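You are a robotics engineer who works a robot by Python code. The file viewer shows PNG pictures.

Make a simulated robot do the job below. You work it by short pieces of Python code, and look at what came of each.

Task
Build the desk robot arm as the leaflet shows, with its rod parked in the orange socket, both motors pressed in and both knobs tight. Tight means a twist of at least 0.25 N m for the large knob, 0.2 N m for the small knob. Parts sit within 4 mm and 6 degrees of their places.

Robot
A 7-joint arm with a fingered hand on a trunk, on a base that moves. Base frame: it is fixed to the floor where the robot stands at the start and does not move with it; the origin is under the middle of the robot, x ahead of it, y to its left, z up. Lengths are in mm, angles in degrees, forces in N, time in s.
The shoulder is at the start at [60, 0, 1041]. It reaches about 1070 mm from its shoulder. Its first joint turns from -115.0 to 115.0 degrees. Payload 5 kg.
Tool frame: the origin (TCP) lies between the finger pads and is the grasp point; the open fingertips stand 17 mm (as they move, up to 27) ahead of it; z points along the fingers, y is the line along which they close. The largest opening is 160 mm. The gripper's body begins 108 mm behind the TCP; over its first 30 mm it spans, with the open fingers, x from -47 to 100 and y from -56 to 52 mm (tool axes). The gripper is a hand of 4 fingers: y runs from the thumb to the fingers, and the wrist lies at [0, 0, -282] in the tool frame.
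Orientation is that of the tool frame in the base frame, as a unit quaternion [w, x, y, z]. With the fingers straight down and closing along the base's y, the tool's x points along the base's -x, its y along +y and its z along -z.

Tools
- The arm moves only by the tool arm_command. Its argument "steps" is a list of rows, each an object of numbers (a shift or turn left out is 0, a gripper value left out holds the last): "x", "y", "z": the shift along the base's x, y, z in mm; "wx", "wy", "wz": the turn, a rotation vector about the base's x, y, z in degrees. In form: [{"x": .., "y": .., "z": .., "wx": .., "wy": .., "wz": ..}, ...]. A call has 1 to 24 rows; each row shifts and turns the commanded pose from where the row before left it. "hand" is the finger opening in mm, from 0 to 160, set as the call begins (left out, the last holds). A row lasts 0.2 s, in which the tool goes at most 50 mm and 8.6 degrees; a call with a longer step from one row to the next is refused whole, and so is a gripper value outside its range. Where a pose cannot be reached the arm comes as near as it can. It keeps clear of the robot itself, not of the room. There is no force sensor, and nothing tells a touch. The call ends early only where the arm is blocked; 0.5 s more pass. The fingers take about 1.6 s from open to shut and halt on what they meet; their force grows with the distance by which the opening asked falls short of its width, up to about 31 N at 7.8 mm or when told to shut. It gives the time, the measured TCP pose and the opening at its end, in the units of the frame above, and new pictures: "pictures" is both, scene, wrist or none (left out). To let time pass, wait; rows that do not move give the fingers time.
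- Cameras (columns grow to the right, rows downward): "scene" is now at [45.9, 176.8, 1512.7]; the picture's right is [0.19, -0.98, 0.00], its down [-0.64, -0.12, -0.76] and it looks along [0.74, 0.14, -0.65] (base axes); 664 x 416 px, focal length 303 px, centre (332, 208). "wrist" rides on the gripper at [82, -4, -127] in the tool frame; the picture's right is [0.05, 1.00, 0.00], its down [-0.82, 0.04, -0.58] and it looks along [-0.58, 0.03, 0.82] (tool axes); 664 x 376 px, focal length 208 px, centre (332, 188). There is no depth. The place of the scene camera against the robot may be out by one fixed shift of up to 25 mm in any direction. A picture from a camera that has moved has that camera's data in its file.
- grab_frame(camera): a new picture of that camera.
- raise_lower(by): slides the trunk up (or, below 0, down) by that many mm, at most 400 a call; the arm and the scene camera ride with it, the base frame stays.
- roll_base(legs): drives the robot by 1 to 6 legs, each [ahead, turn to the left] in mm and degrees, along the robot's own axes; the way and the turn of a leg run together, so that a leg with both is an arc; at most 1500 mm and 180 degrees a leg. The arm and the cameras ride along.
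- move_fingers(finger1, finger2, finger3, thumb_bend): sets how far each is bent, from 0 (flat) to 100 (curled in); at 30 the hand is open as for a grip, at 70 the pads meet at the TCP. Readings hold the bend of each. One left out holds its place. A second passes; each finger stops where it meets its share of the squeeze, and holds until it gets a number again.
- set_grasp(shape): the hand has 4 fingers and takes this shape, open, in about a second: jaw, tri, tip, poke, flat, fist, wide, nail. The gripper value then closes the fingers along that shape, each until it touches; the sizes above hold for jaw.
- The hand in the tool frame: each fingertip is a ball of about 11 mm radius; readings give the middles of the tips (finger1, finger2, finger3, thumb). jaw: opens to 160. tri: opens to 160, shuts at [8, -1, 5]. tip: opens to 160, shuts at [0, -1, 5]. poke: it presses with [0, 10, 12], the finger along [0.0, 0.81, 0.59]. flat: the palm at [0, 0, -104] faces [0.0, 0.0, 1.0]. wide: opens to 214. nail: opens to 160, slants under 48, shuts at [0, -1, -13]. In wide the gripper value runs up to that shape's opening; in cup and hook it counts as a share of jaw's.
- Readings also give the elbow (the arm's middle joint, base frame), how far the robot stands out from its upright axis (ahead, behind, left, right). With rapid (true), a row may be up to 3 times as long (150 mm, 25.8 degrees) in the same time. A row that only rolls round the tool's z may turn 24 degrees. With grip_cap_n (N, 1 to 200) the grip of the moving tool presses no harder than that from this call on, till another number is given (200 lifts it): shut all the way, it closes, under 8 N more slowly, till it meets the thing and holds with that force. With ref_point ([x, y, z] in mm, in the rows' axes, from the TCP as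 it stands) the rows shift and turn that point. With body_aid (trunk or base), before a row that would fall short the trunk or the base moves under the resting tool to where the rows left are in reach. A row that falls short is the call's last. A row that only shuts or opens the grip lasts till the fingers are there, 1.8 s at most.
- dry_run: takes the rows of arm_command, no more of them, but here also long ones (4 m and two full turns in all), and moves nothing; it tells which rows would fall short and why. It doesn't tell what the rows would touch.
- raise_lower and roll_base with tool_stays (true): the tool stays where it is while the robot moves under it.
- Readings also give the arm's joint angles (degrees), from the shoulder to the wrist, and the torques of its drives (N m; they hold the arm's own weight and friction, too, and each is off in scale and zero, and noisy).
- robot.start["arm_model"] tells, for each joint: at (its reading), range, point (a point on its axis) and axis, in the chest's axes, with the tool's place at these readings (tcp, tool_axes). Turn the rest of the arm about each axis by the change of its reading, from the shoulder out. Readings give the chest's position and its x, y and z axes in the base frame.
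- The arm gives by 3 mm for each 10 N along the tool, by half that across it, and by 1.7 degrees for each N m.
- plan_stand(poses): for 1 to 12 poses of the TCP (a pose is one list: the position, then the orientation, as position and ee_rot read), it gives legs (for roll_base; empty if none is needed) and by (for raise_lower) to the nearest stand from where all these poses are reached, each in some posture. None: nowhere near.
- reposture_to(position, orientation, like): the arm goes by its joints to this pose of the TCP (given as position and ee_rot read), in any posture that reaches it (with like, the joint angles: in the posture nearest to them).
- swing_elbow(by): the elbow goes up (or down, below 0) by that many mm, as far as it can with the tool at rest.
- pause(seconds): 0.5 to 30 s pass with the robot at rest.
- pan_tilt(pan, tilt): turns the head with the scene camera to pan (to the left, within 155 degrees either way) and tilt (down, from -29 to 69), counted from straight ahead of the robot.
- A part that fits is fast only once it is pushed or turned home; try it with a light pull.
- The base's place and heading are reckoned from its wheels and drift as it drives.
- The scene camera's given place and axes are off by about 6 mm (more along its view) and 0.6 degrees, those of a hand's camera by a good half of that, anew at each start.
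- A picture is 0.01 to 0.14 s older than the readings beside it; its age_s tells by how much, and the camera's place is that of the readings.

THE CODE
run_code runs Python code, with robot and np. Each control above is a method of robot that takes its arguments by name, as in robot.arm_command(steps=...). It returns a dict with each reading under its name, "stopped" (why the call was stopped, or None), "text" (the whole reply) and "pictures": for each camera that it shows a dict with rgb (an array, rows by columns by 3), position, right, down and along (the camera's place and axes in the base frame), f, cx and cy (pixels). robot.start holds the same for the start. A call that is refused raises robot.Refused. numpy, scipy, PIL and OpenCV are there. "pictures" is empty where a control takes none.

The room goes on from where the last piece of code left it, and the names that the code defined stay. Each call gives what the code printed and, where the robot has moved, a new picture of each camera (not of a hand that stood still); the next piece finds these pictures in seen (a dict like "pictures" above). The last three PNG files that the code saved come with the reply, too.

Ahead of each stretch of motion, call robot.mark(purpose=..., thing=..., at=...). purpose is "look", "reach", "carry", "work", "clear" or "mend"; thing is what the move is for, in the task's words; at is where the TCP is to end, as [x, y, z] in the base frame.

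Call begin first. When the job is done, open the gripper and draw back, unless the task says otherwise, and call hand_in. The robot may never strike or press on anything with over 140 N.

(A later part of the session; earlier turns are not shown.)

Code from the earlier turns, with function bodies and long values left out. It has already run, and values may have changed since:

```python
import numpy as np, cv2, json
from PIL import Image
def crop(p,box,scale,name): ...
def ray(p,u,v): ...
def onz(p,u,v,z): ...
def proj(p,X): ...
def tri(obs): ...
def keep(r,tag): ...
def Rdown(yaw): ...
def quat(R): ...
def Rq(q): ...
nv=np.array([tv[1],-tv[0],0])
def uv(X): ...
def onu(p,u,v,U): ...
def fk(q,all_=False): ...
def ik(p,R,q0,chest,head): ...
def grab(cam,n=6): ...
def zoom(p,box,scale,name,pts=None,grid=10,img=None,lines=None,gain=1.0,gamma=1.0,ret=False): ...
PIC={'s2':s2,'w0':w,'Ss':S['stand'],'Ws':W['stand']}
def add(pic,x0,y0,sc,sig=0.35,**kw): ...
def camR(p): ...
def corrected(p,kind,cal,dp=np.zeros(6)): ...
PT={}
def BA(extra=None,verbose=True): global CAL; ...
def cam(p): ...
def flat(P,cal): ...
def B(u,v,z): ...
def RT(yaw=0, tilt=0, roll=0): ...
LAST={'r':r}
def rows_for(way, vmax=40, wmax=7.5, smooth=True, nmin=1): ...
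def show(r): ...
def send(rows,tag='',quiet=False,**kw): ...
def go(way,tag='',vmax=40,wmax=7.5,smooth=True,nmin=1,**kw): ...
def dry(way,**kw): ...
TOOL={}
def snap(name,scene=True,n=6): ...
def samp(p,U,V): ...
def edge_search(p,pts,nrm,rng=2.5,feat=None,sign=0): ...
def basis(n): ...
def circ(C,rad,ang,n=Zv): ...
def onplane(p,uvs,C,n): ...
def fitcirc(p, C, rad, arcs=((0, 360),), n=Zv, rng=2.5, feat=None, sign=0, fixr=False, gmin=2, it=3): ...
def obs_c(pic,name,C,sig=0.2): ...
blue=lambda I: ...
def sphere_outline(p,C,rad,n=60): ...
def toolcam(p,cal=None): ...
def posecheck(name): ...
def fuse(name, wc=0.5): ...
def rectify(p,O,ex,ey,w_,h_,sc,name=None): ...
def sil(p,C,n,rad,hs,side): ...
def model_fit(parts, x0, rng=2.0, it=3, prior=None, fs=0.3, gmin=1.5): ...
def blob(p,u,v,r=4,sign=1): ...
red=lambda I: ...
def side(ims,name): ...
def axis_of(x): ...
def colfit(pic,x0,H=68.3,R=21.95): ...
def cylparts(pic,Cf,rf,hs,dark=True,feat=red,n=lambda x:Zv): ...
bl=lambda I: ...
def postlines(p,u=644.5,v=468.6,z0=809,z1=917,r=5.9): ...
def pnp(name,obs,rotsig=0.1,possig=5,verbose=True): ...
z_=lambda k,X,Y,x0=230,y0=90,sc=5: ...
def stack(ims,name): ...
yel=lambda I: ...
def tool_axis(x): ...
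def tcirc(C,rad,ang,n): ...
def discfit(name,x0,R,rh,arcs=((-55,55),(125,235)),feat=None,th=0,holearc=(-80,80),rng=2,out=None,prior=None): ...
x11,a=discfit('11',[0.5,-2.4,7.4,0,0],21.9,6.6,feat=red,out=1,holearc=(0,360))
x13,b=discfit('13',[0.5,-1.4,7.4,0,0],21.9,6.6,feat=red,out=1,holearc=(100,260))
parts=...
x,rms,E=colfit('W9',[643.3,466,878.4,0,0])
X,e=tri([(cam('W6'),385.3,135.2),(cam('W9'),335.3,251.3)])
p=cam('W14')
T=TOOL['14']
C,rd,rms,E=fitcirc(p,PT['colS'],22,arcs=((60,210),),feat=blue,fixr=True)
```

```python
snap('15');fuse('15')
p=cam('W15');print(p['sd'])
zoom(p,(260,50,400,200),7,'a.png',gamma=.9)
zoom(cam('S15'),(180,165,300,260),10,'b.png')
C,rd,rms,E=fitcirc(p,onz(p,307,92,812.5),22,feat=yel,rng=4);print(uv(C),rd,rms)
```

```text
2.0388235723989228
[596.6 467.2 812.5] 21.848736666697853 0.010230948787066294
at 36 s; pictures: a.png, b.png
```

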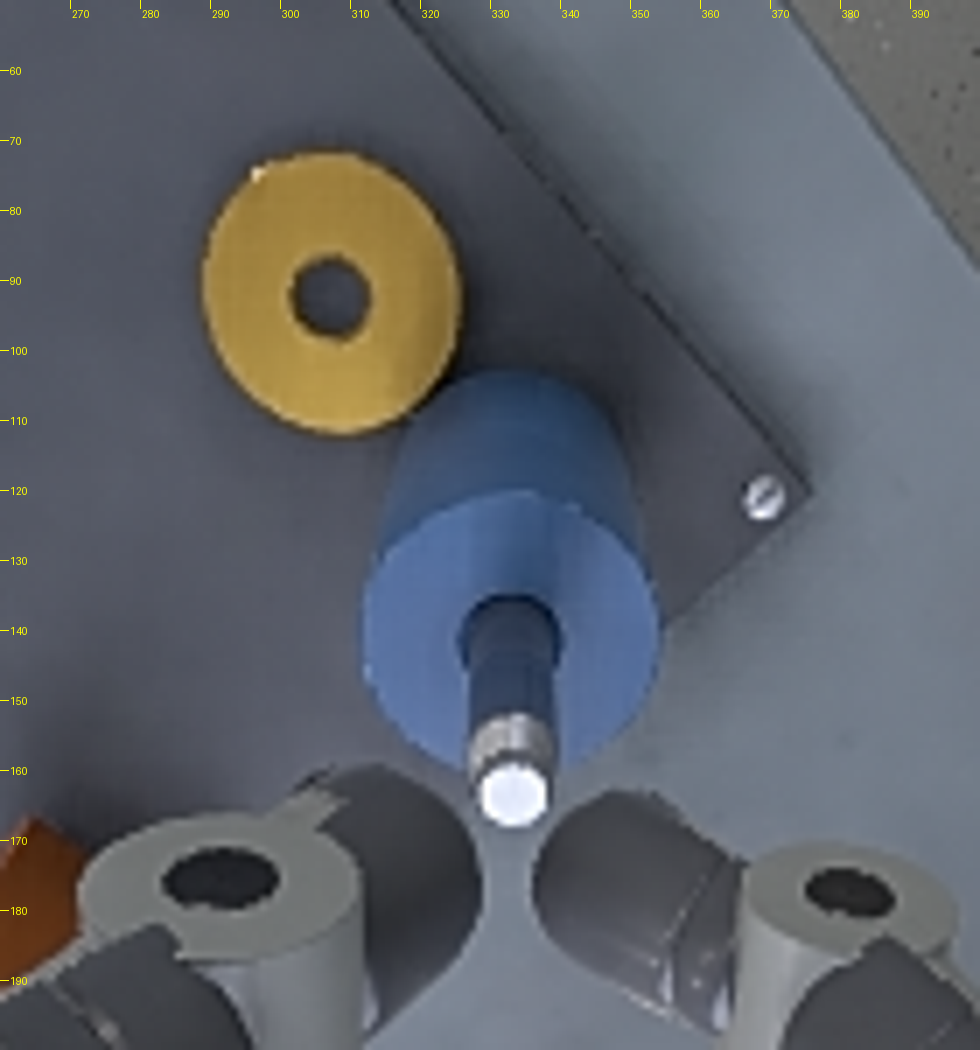

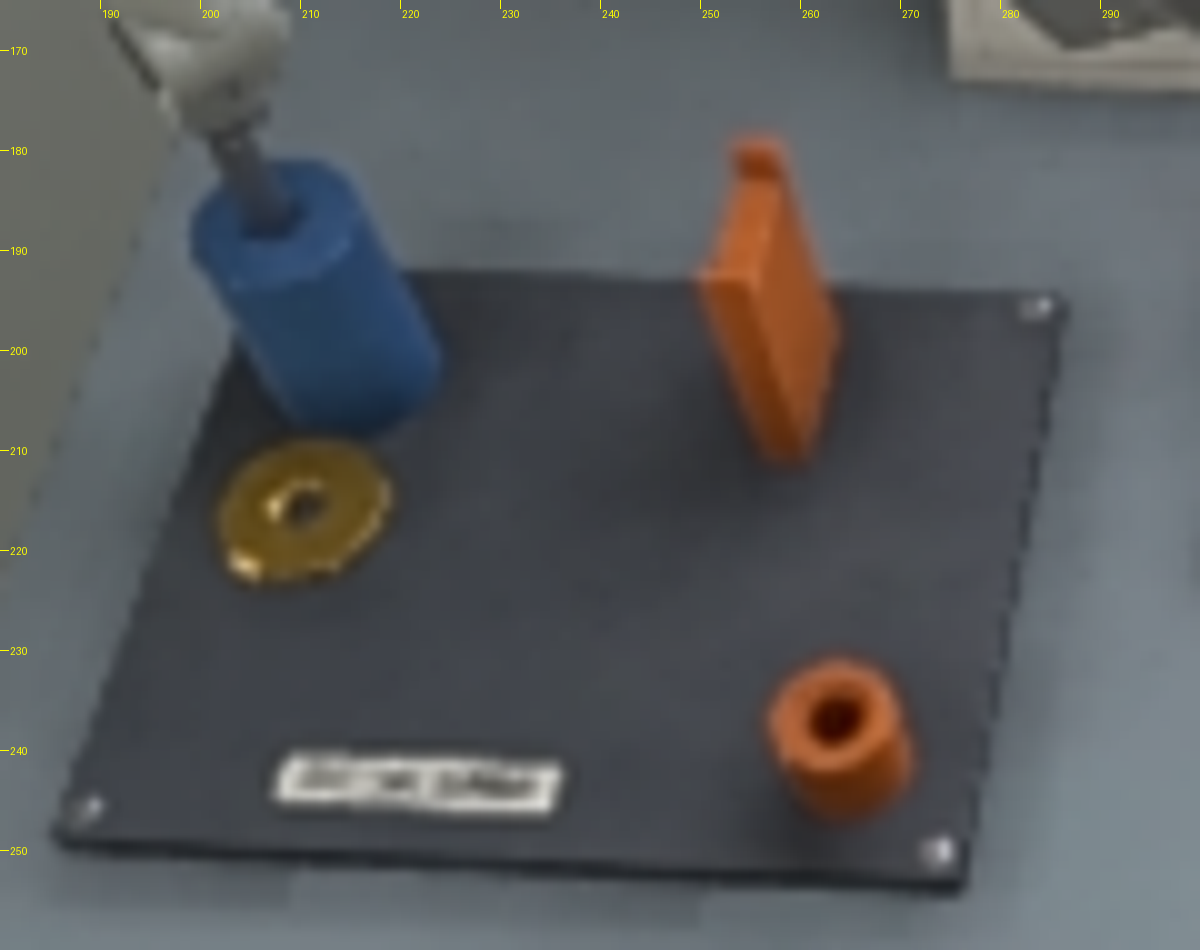

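```python
robot.mark(purpose='mend',thing='large brass washer, fallen on the base plate',at=list(B(596.6,467.2,815)))
r=go([(B(615,467,955),RT(-25,3)),(B(585,467,925),RT(0,6))],'over fallen',quiet=True)
r=robot.set_grasp(shape='nail');keep(r,'nail');print(r['fingertips'],r['bend'],r['opening'])
r=go([(B(588,467,880),RT(0,6))],'nail 48',hand=50,vmax=12,nmin=7)
snap('16');fuse('16');posecheck('16')
q=toolcam(PIC['W16'])
zoom(q,(230,110,450,260),6,'a.png',lines=[sphere_outline(q,t,rr) for t,rr in zip(TOOL['16']['tips'],(11,11,11,13))],gamma=.8)
zoom(cam('S16'),(130,130,270,250),9,'b.png',gamma=.8)
```

```text
[[30.2, 122.2, -13.3], [0.5, 84.2, 9.3], [-30.1, 121.6, -12.0], [-0.3, -83.1, 8.7]] [5.0, 33.0, 4.0, 33.0] 159.8
t 41.2 uvz [585.7 467.7 880.2] err [-2.3  0.7  0.2] rot err [-0.12 -0.01 -0.17] open 58.4 stopped None
  q [-32.6, 45.1, 36.9, 78.7, -55.3, 75.3, -35.5] tau [0.05, -28.18, 5.65, -8.87, 0.04, -0.31, 0.09] chest z 1040.9
  tips [[29.7, 124.3, -14.2], [0.2, 35.0, -10.3], [-30.2, 124.2, -15.3], [0.0, -45.8, 1.4]] [1.0, 61.0, 2.0, 50.0]
cam-derived [587.2 467.5 880.1] reading [585.7 467.7 880.2] cmd [588. 467. 880.] | rot vs cmd: cam [-0.12  0.01 -0.21] reading [-0.12 -0.01 -0.17]
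at 41 s; pictures: scene, wrist, a.png, b.png
```

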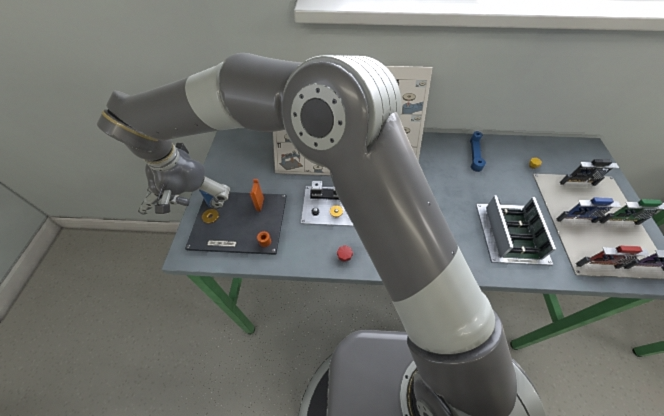

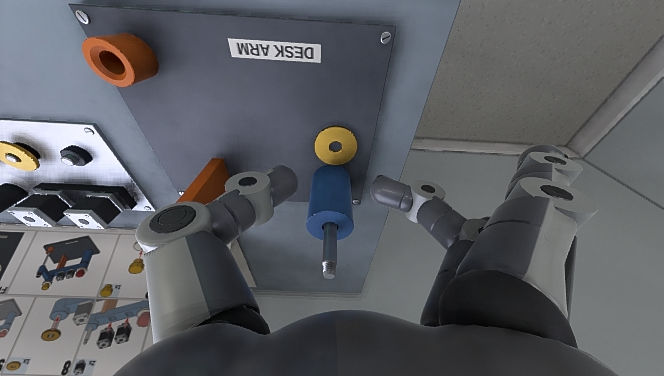

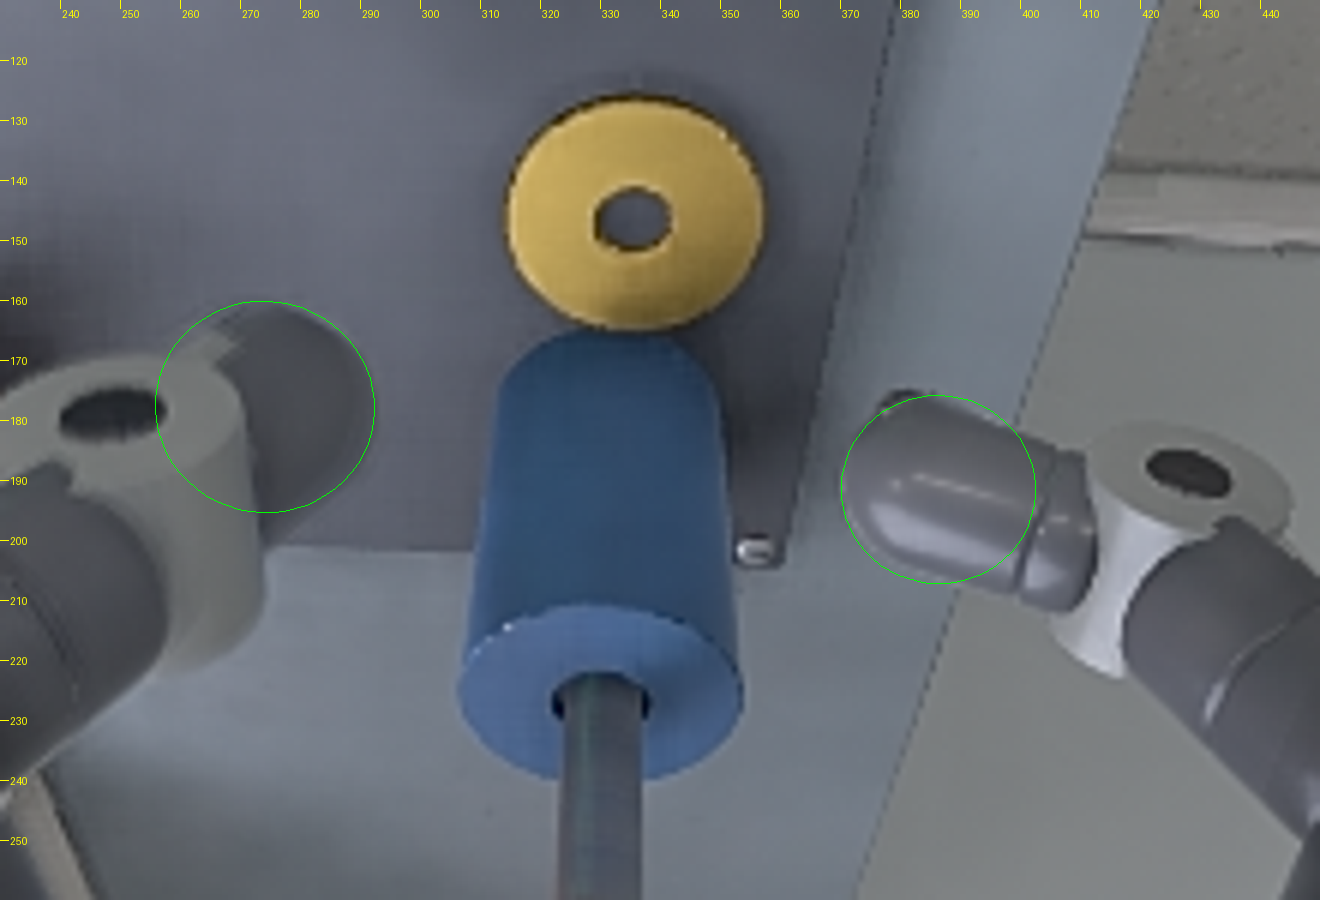

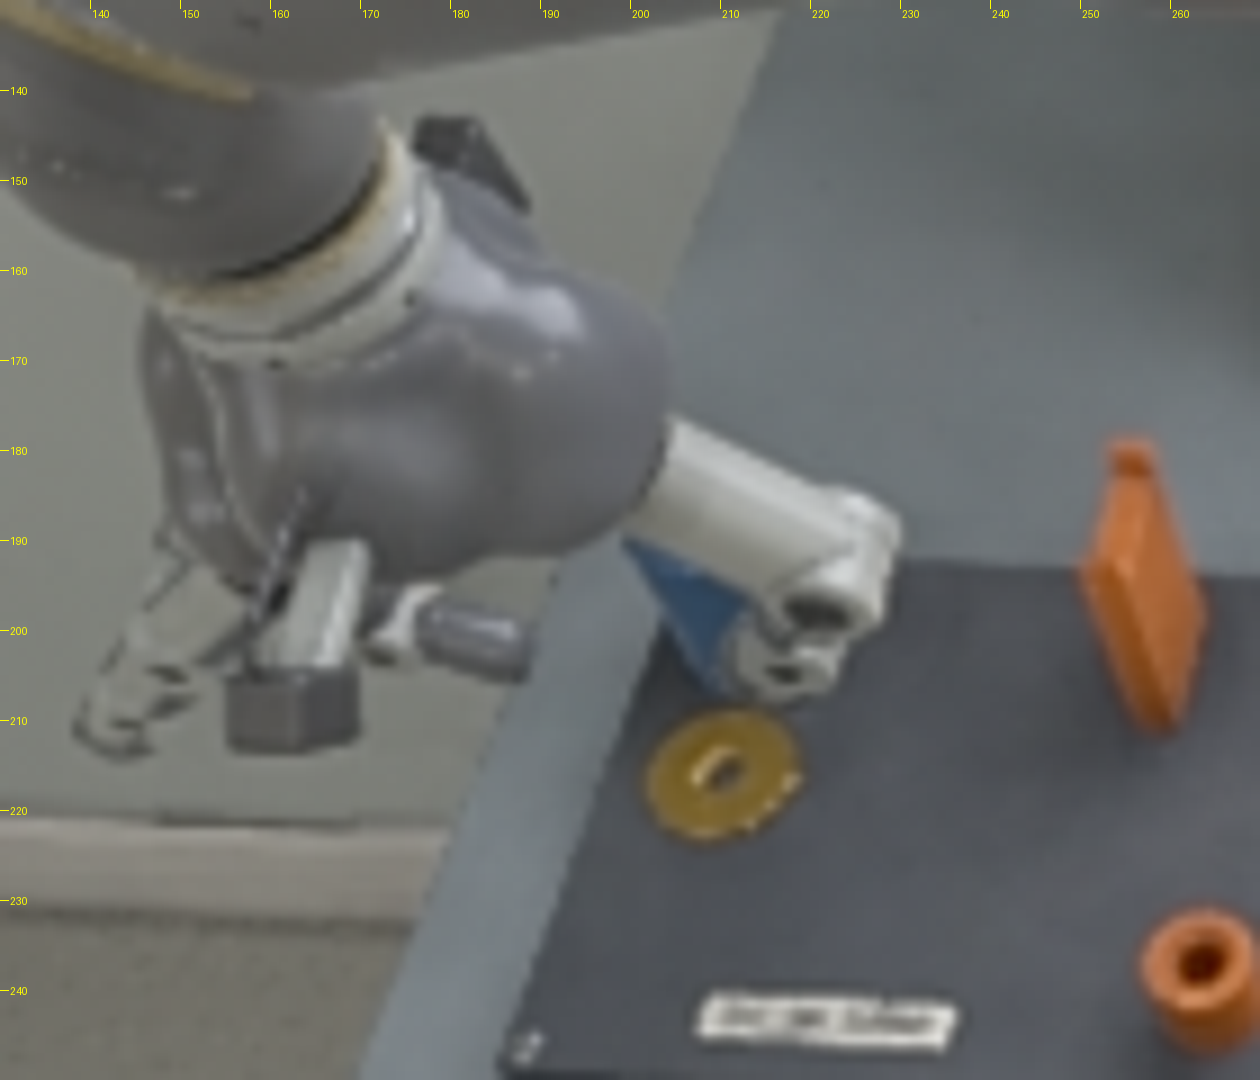

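```python
r=robot.pause(seconds=0.5);keep(r,'pause');LAST['r']=r;show(r)
snap('17');fuse('17')
q=toolcam(PIC['W17'])
zoom(q,(230,130,450,240),6,'a.png',lines=[sphere_outline(q,t,rr) for t,rr in zip(TOOL['17']['tips'],(11,11,11,13))],gamma=.7)
zoom(cam('S17'),(160,175,240,225),15,'b.png',gamma=.8)
```

```text
t 41.9 uvz [585.6 467.8 880.4] err [-2.4  0.8  0.4] rot err [-0.12 -0.01 -0.17] open 50.4 stopped None
  q [-32.5, 45.1, 37.0, 78.7, -55.3, 75.3, -35.5] tau [-0.11, -28.01, 5.56, -9.37, -0.14, -0.27, 0.12] chest z 1040.9
  tips [[29.7, 124.3, -14.2], [0.5, 34.3, -10.7], [-30.6, 125.0, -14.7], [-0.7, -37.9, -10.3]] [2.0, 61.0, 2.0, 46.0]
at 42 s; pictures: scene, wrist, a.png, b.png
```

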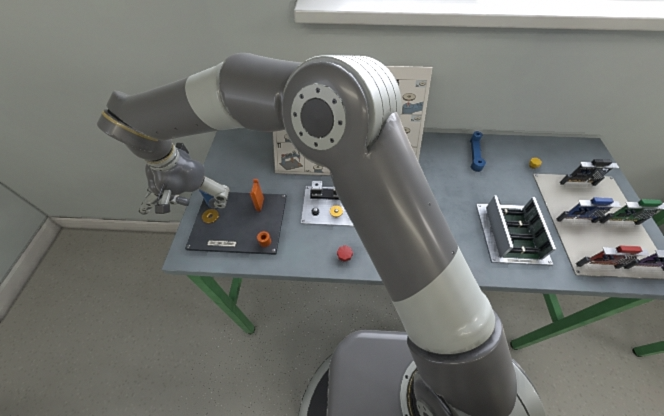

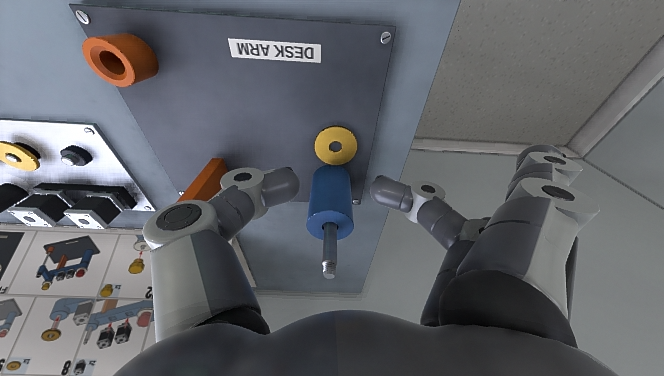

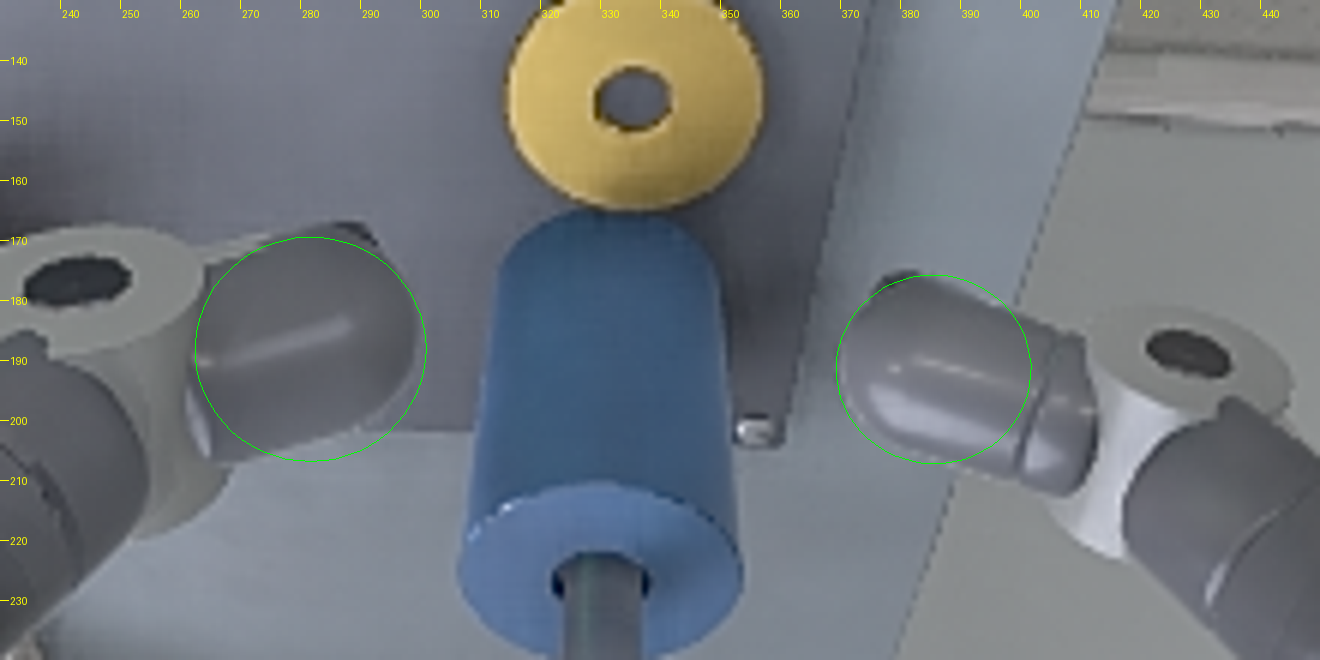

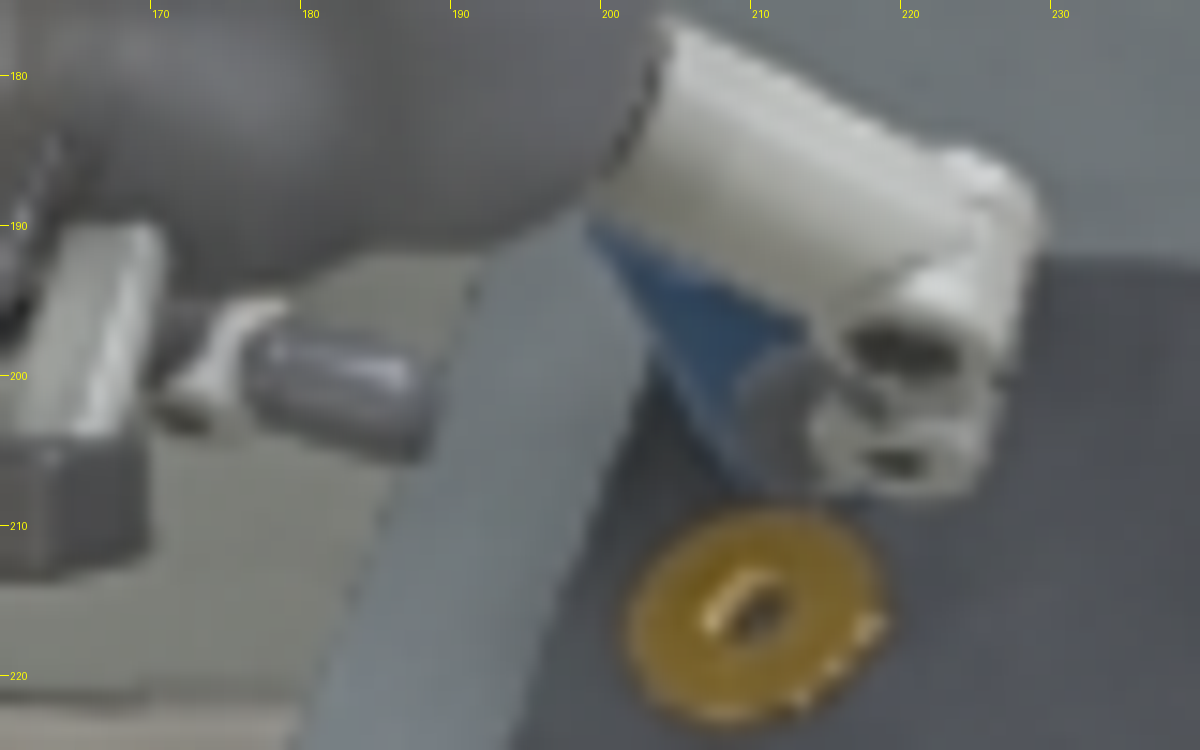

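```python
p=cam('W17');C17,rd,rms,E=fitcirc(p,B(596.6,467.2,812.7),22,feat=yel);print(uv(C17),rd,rms)
X,e=tri([(p,*proj(p,C17)[0]),(cam('W15'),*proj(cam('W15'),B(596.6,467.2,812.5))[0])]);print(uv(X),e)
print('screws',uv(onz(p,355.9,201.7,810.3)),uv(PT['bBL']),uv(onz(p,385.7,37.3,810.3)),uv(PT['bFL']))
r=go([(B(596.5,468.5,845),None),(B(596.6,468.6,813),None)],'nails down',vmax=14)
snap('18');fuse('18');posecheck('18')
zoom(cam('W18'),(230,120,450,330),5,'a.png',gamma=.7)
```

```text
[597.1 467.8 812.7] 21.965548987971573 0.18472291230553464
[596.5 467.6 813.9] [array([-0.1,  0.1]), array([ 0. , -0.1])]
screws [676.1 498.  810.3] [676.8 498.  810.1] [505.  499.6 810.3] [506.  498.7 810.2]
t 43.5 uvz [596.9 468.8 812.3] err [ 0.3  0.2 -0.7] rot err [-0.22 -0.03 -0.29] open 50.8 stopped None
  q [-32.6, 51.0, 36.0, 79.4, -57.4, 68.9, -31.2] tau [0.55, -29.47, 6.1, -8.7, -0.1, -0.33, 0.11] chest z 1041.5
  tips [[29.7, 124.3, -14.2], [0.8, 35.0, -10.1], [-30.6, 125.0, -14.7], [0.3, -36.3, -11.8]] [1.0, 61.0, 1.0, 42.0]
cam-derived [596.9 468.5 812.9] reading [596.9 468.8 812.3] cmd [596.6 468.6 813. ] | rot vs cmd: cam [-0.18  0.01 -0.22] reading [-0.22 -0.03 -0.29]
at 43 s; pictures: scene, wrist, a.png
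```

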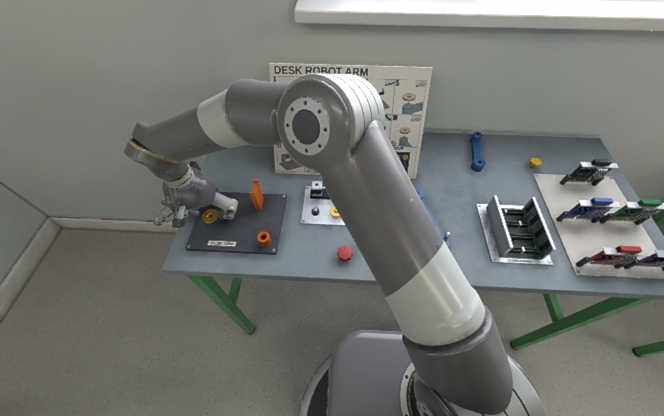

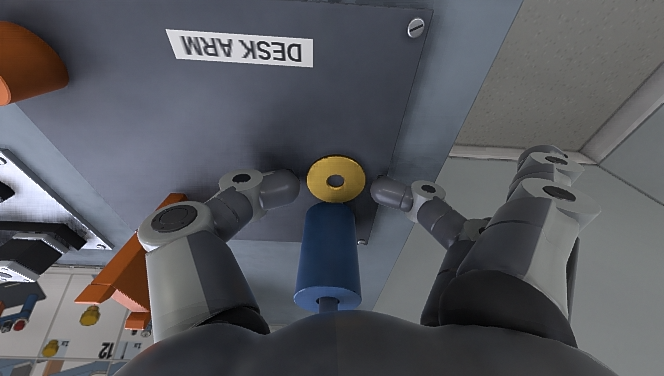

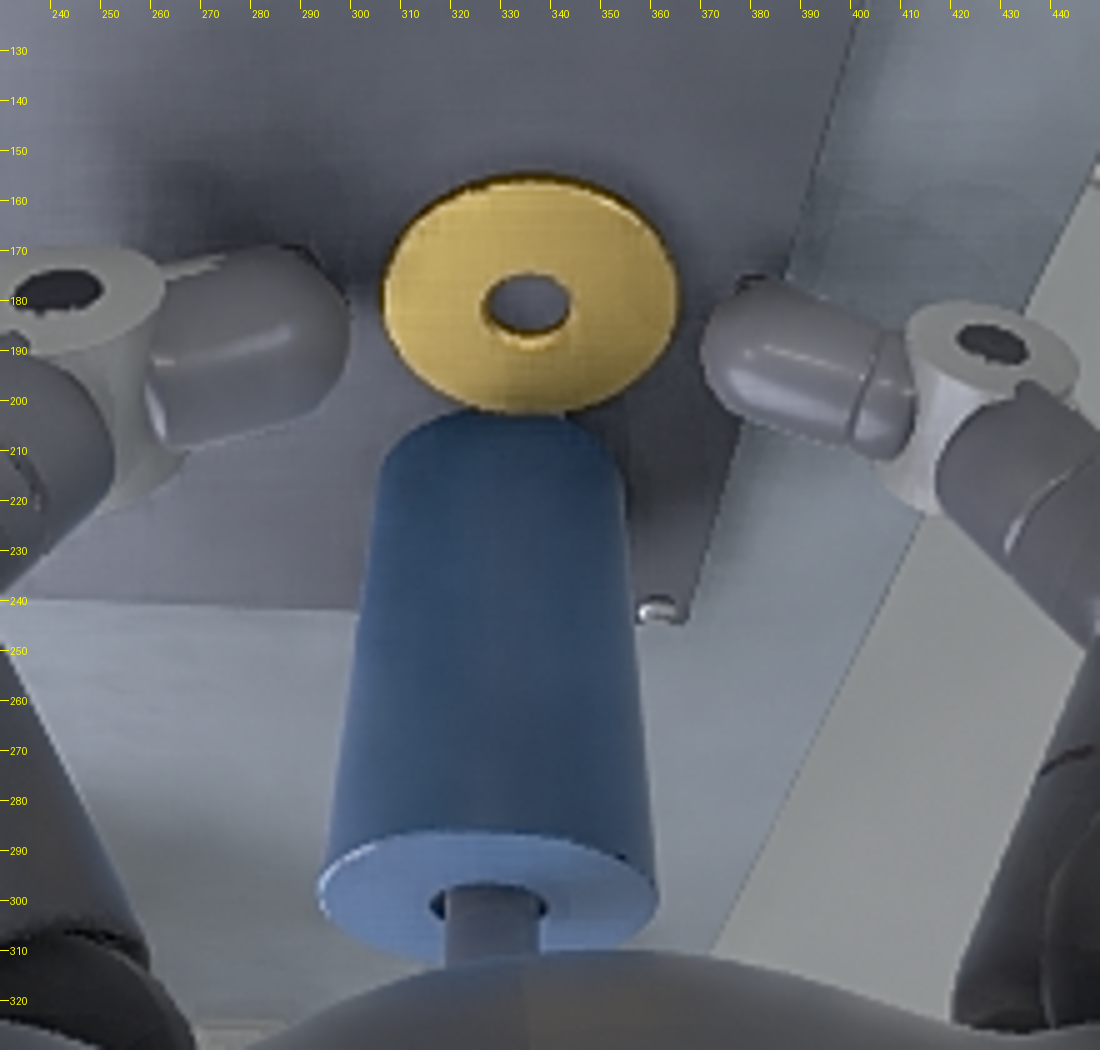

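```python
r=go([(B(596.4,468.6,810),None)],'nails touch')
snap('19',scene=False);fuse('19');posecheck('19')
stack([zoom(cam('W'+k),(240,140,440,225),6,'',gamma=.7,ret=True) for k in ('18','19')],'a.png')
```

```text
t 43.8 uvz [597.1 468.7 811.8] err [0.7 0.1 1.8] rot err [-0.09 -0.12 -0.28] open 51.2 stopped None
  q [-32.6, 51.0, 36.0, 79.4, -57.5, 68.6, -31.0] tau [-1.56, -25.72, 5.41, -7.07, 0.29, -0.18, 0.13] chest z 1041.5
  tips [[29.7, 124.3, -14.2], [0.8, 35.0, -10.1], [-30.6, 125.0, -14.7], [0.3, -36.3, -11.8]] [1.0, 61.0, 1.0, 42.0]
cam-derived [597.  468.5 811. ] reading [597.1 468.7 811.8] cmd [596.4 468.6 810. ] | rot vs cmd: cam [-0.02 -0.08 -0.28] reading [-0.09 -0.12 -0.28]
at 44 s; pictures: scene, wrist, a.png
```

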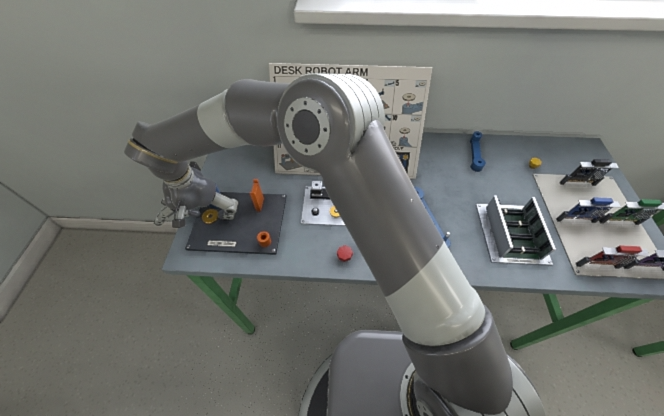

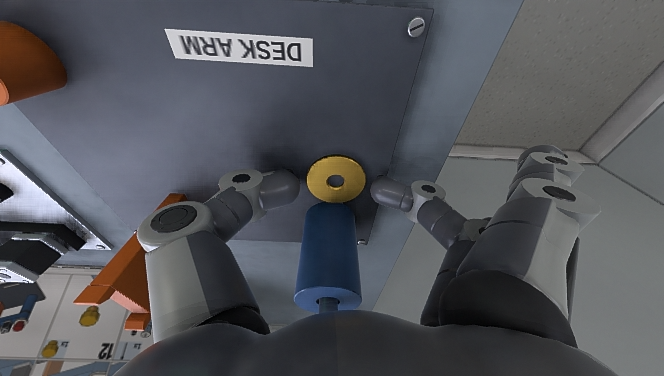

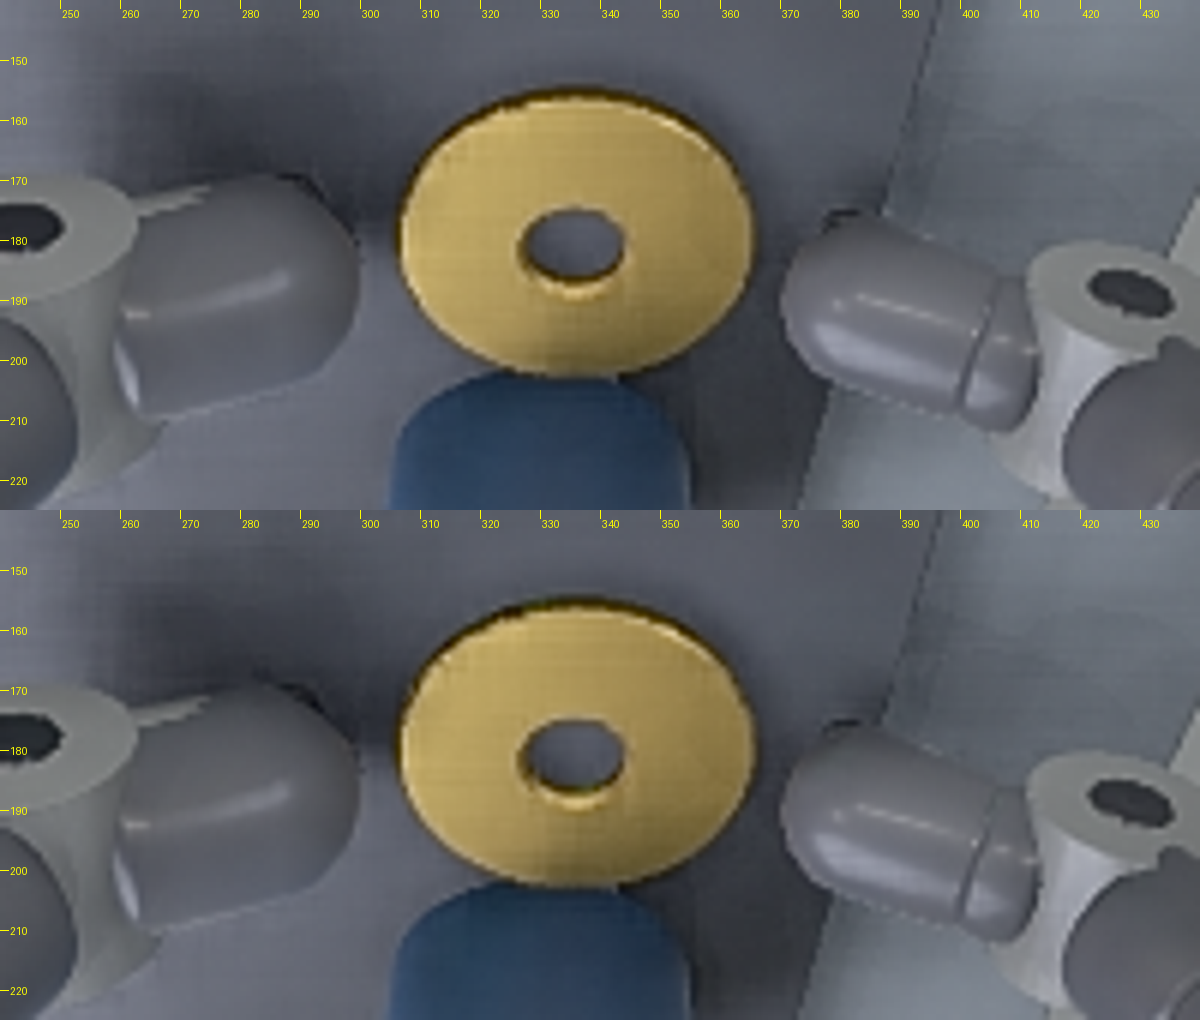

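```python
r=send([dict(x=0)]*8,'nail grip y1',hand=0,grip_cap_n=5)
snap('20',scene=False);fuse('20')
zoom(cam('W20'),(240,130,440,235),6,'a.png',gamma=.7)
```

```text
t 45.8 uvz [595.3 469.3 810.5] err [-1.1  0.7  0.5] rot err [-0.    0.02 -0.16] open 33.4 stopped None
  q [-32.6, 51.0, 36.0, 79.7, -57.4, 68.3, -30.7] tau [0.22, -27.91, 5.53, -7.94, -0.14, -0.14, 0.08] chest z 1041.4
  tips [[30.1, 102.6, 1.3], [-0.7, 26.7, -12.2], [-29.9, 103.3, -0.8], [-0.3, -31.7, -13.9]] [21.0, 67.0, 20.0, 50.0]
at 46 s; pictures: scene, wrist, a.png
```

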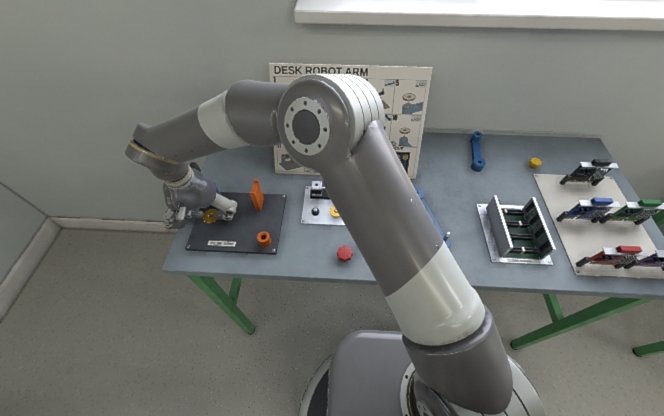

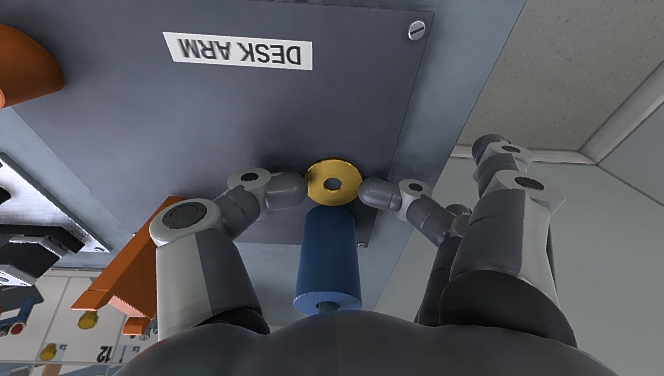

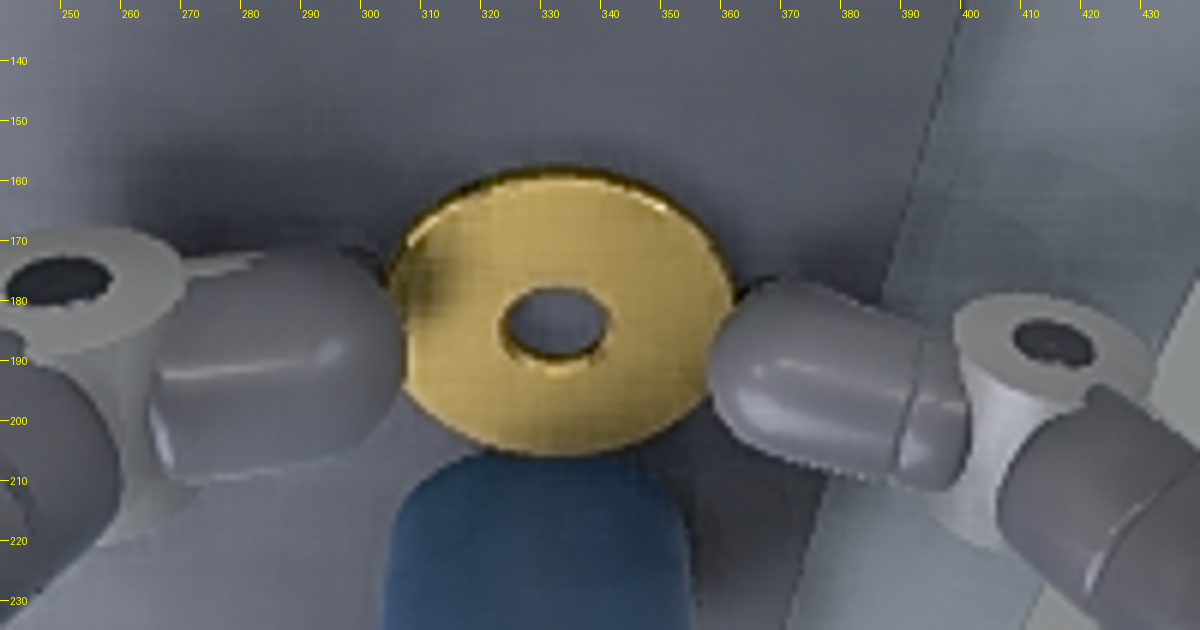

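```python
q=toolcam(PIC['W20']);print(proj(q,[[0,-2.5,-2.4],[-2,-2.5,-2.4]]))
r=go([(B(594,468.6,826),None)],'lift y1 b',vmax=7,nmin=4)
snap('21',scene=False);fuse('21')
stack([zoom(cam('W'+k),(240,140,440,225),6,'',gamma=.7,ret=True) for k in ('20','21')],'a.png')
```

```text
[[332.90093619 183.27229707]
 [332.76235472 185.52374484]]
t 47.1 uvz [593.1 469.7 826.5] err [-0.9  1.1  0.5] rot err [-0.12 -0.01 -0.17] open 33.5 stopped None
  q [-32.6, 49.7, 36.3, 79.4, -56.9, 70.0, -31.8] tau [-0.22, -28.82, 5.92, -9.59, -0.22, -0.13, 0.06] chest z 1041.4
  tips [[29.7, 100.0, 2.1], [-0.7, 26.7, -12.2], [-30.3, 101.6, 1.9], [0.0, -30.5, -14.5]] [23.0, 67.0, 22.0, 50.0]
at 47 s; pictures: scene, wrist, a.png
```

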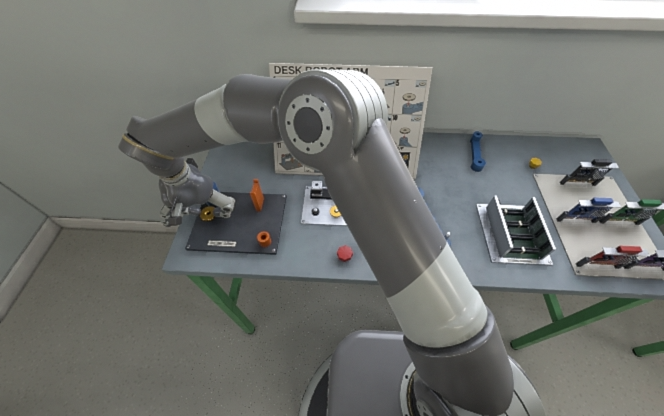

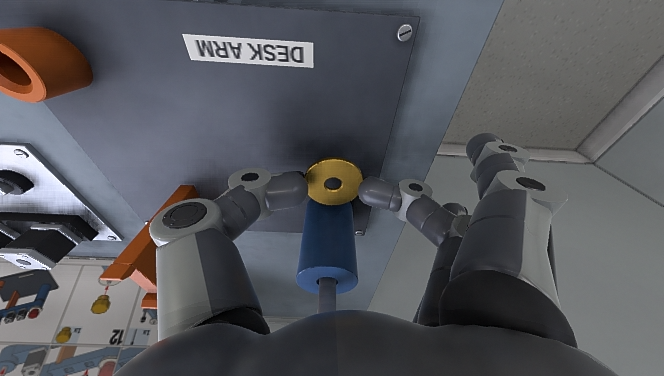

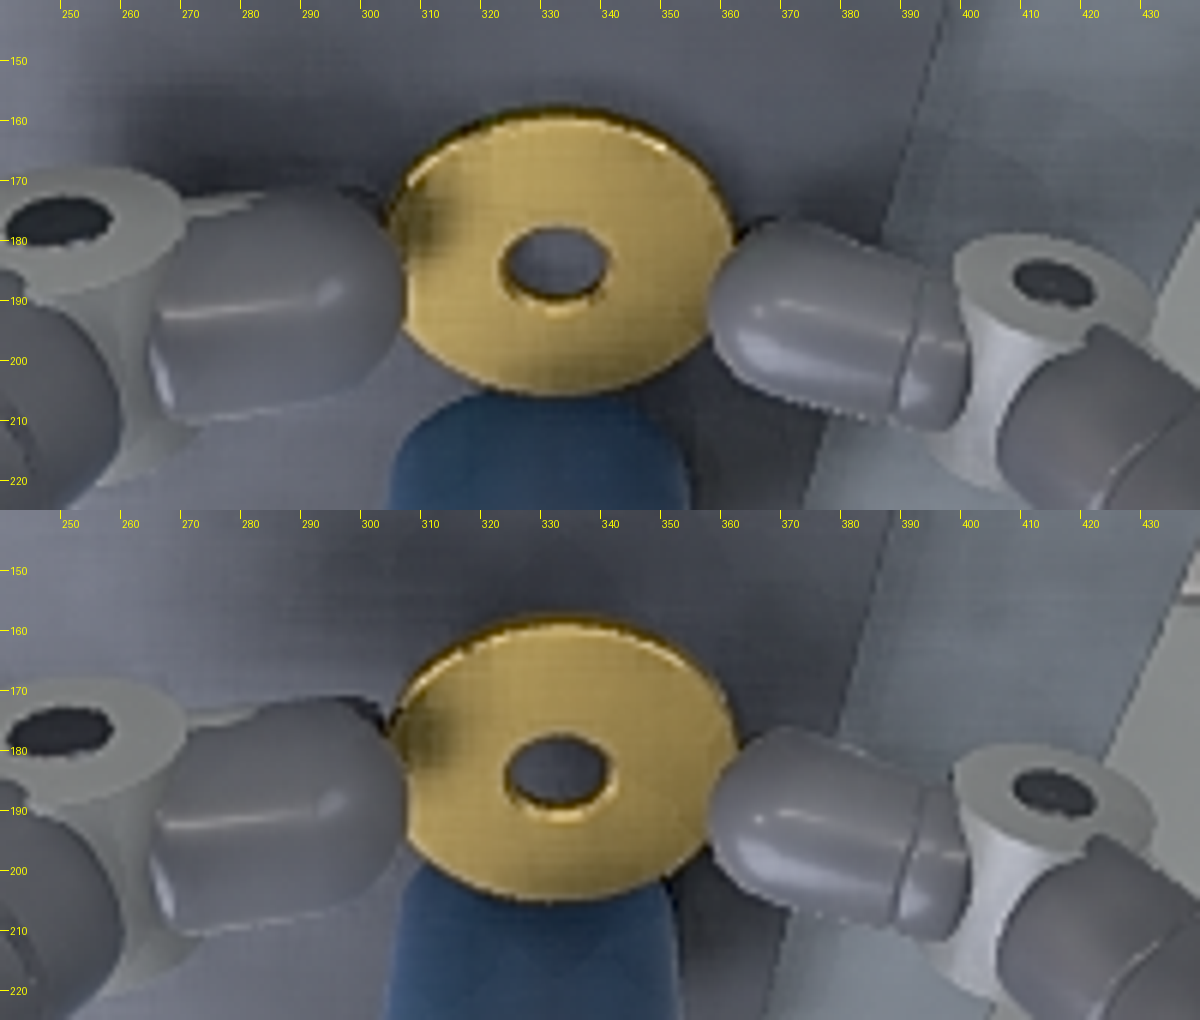

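```python
robot.mark(purpose='carry',thing='large brass washer',at=list(B(642.9,467.2,882)))
r=go([(B(591,468.4,885),None),(B(604,468,935),None),(B(642.9,467.2,934),None)],'y1 over post b',vmax=28)
snap('22');fuse('22');posecheck('22')
p=cam('W22');T=TOOL['22'];q=toolcam(p if False else PIC['W22'])
C,rd,rms,E=fitcirc(p,PT['colS'],22,arcs=((110,250),),feat=blue,fixr=True);print('column top',uv(C),rd,rms)
Wc=T['fp']+T['fR'].apply([-0.4,-2.2,-2.2])
C2,rd,rms,E2=fitcirc(p,Wc,21.9,arcs=((-50,50),(130,230)),feat=yel,fixr=True);print('washer',uv(C2),rd,rms)
zoom(p,(270,110,400,225),9,'a.png',pts=np.vstack([E,E2]),gamma=.9,lines=[proj(p,circ(PT['tip'],4,np.arange(0,361,10)))])
```

```text
t 48.9 uvz [643.  468.7 934.6] err [0.1 1.5 0.6] rot err [-0.28  0.2  -0.2 ] open 33.4 stopped None
  q [-32.7, 46.8, 35.0, 65.7, -56.3, 86.2, -48.0] tau [-0.97, -29.41, 4.85, -10.12, -0.19, -0.34, 0.13] chest z 1041.4
  tips [[29.7, 100.0, 2.1], [-0.7, 26.7, -12.2], [-30.3, 101.6, 1.9], [0.0, -30.5, -14.5]] [23.0, 67.0, 22.0, 50.0]
cam-derived [642.9 467.6 934.1] reading [643.  468.7 934.6] cmd [642.9 467.2 934. ] | rot vs cmd: cam [-0.21  0.2  -0.21] reading [-0.28  0.2  -0.2 ]
column top [643.  464.3 878.7] 22 0.6922262409550998
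washer [642.9 465.6 936.3] 21.9 0.5515456960746224
at 49 s; pictures: scene, wrist, a.png
```

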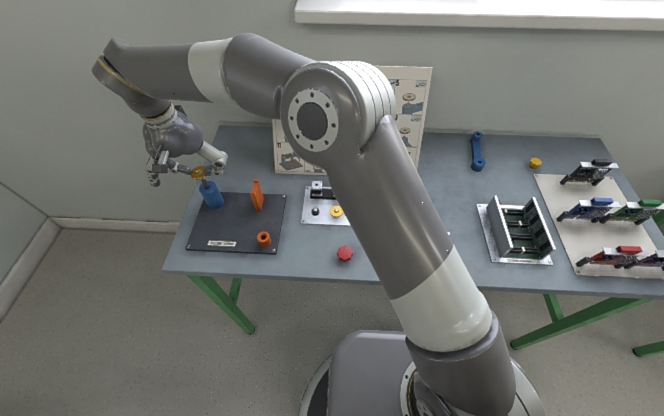

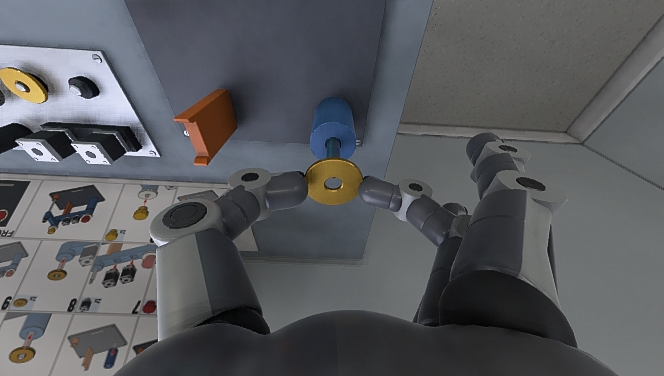

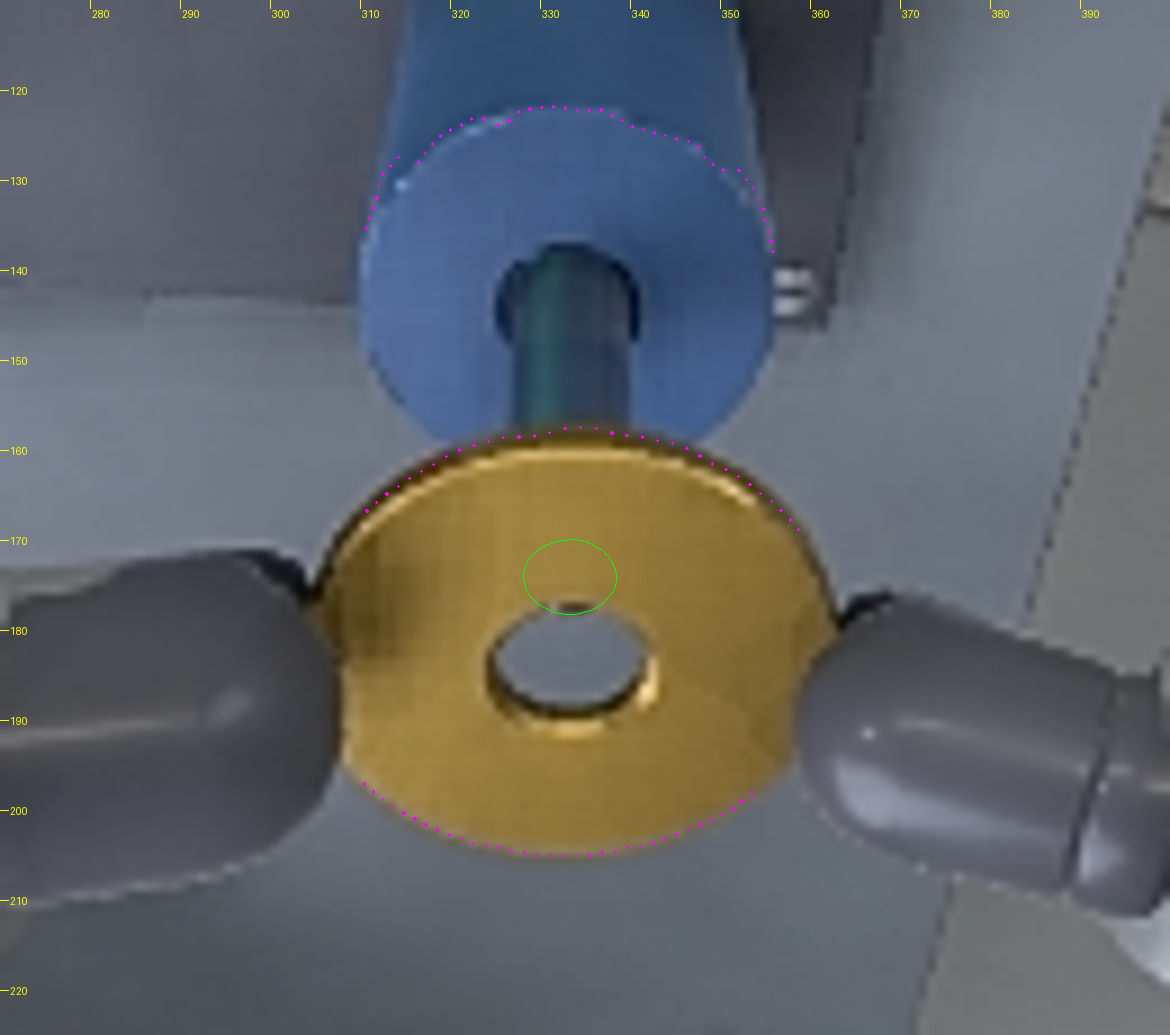

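```python
r=go([(B(642.9,467.1,909),None)],'y1 on post',vmax=7)
snap('23',scene=False);fuse('23')
zoom(cam('W23'),(270,120,400,225),9,'a.png',gamma=.9)
```

```text
t 50.3 uvz [641.5 468.  909.4] err [-1.4  0.9  0.4] rot err [-0.14  0.11 -0.3 ] open 33.8 stopped None
  q [-31.8, 48.2, 36.2, 67.7, -57.2, 83.3, -45.4] tau [0.8, -30.77, 4.81, -9.82, -0.32, -0.63, 0.12] chest z 1040.3
  tips [[29.7, 100.0, 2.1], [-0.7, 26.7, -12.2], [-30.3, 101.6, 1.9], [0.0, -30.5, -14.5]] [23.0, 67.0, 22.0, 50.0]
at 50 s; pictures: scene, wrist, a.png
```

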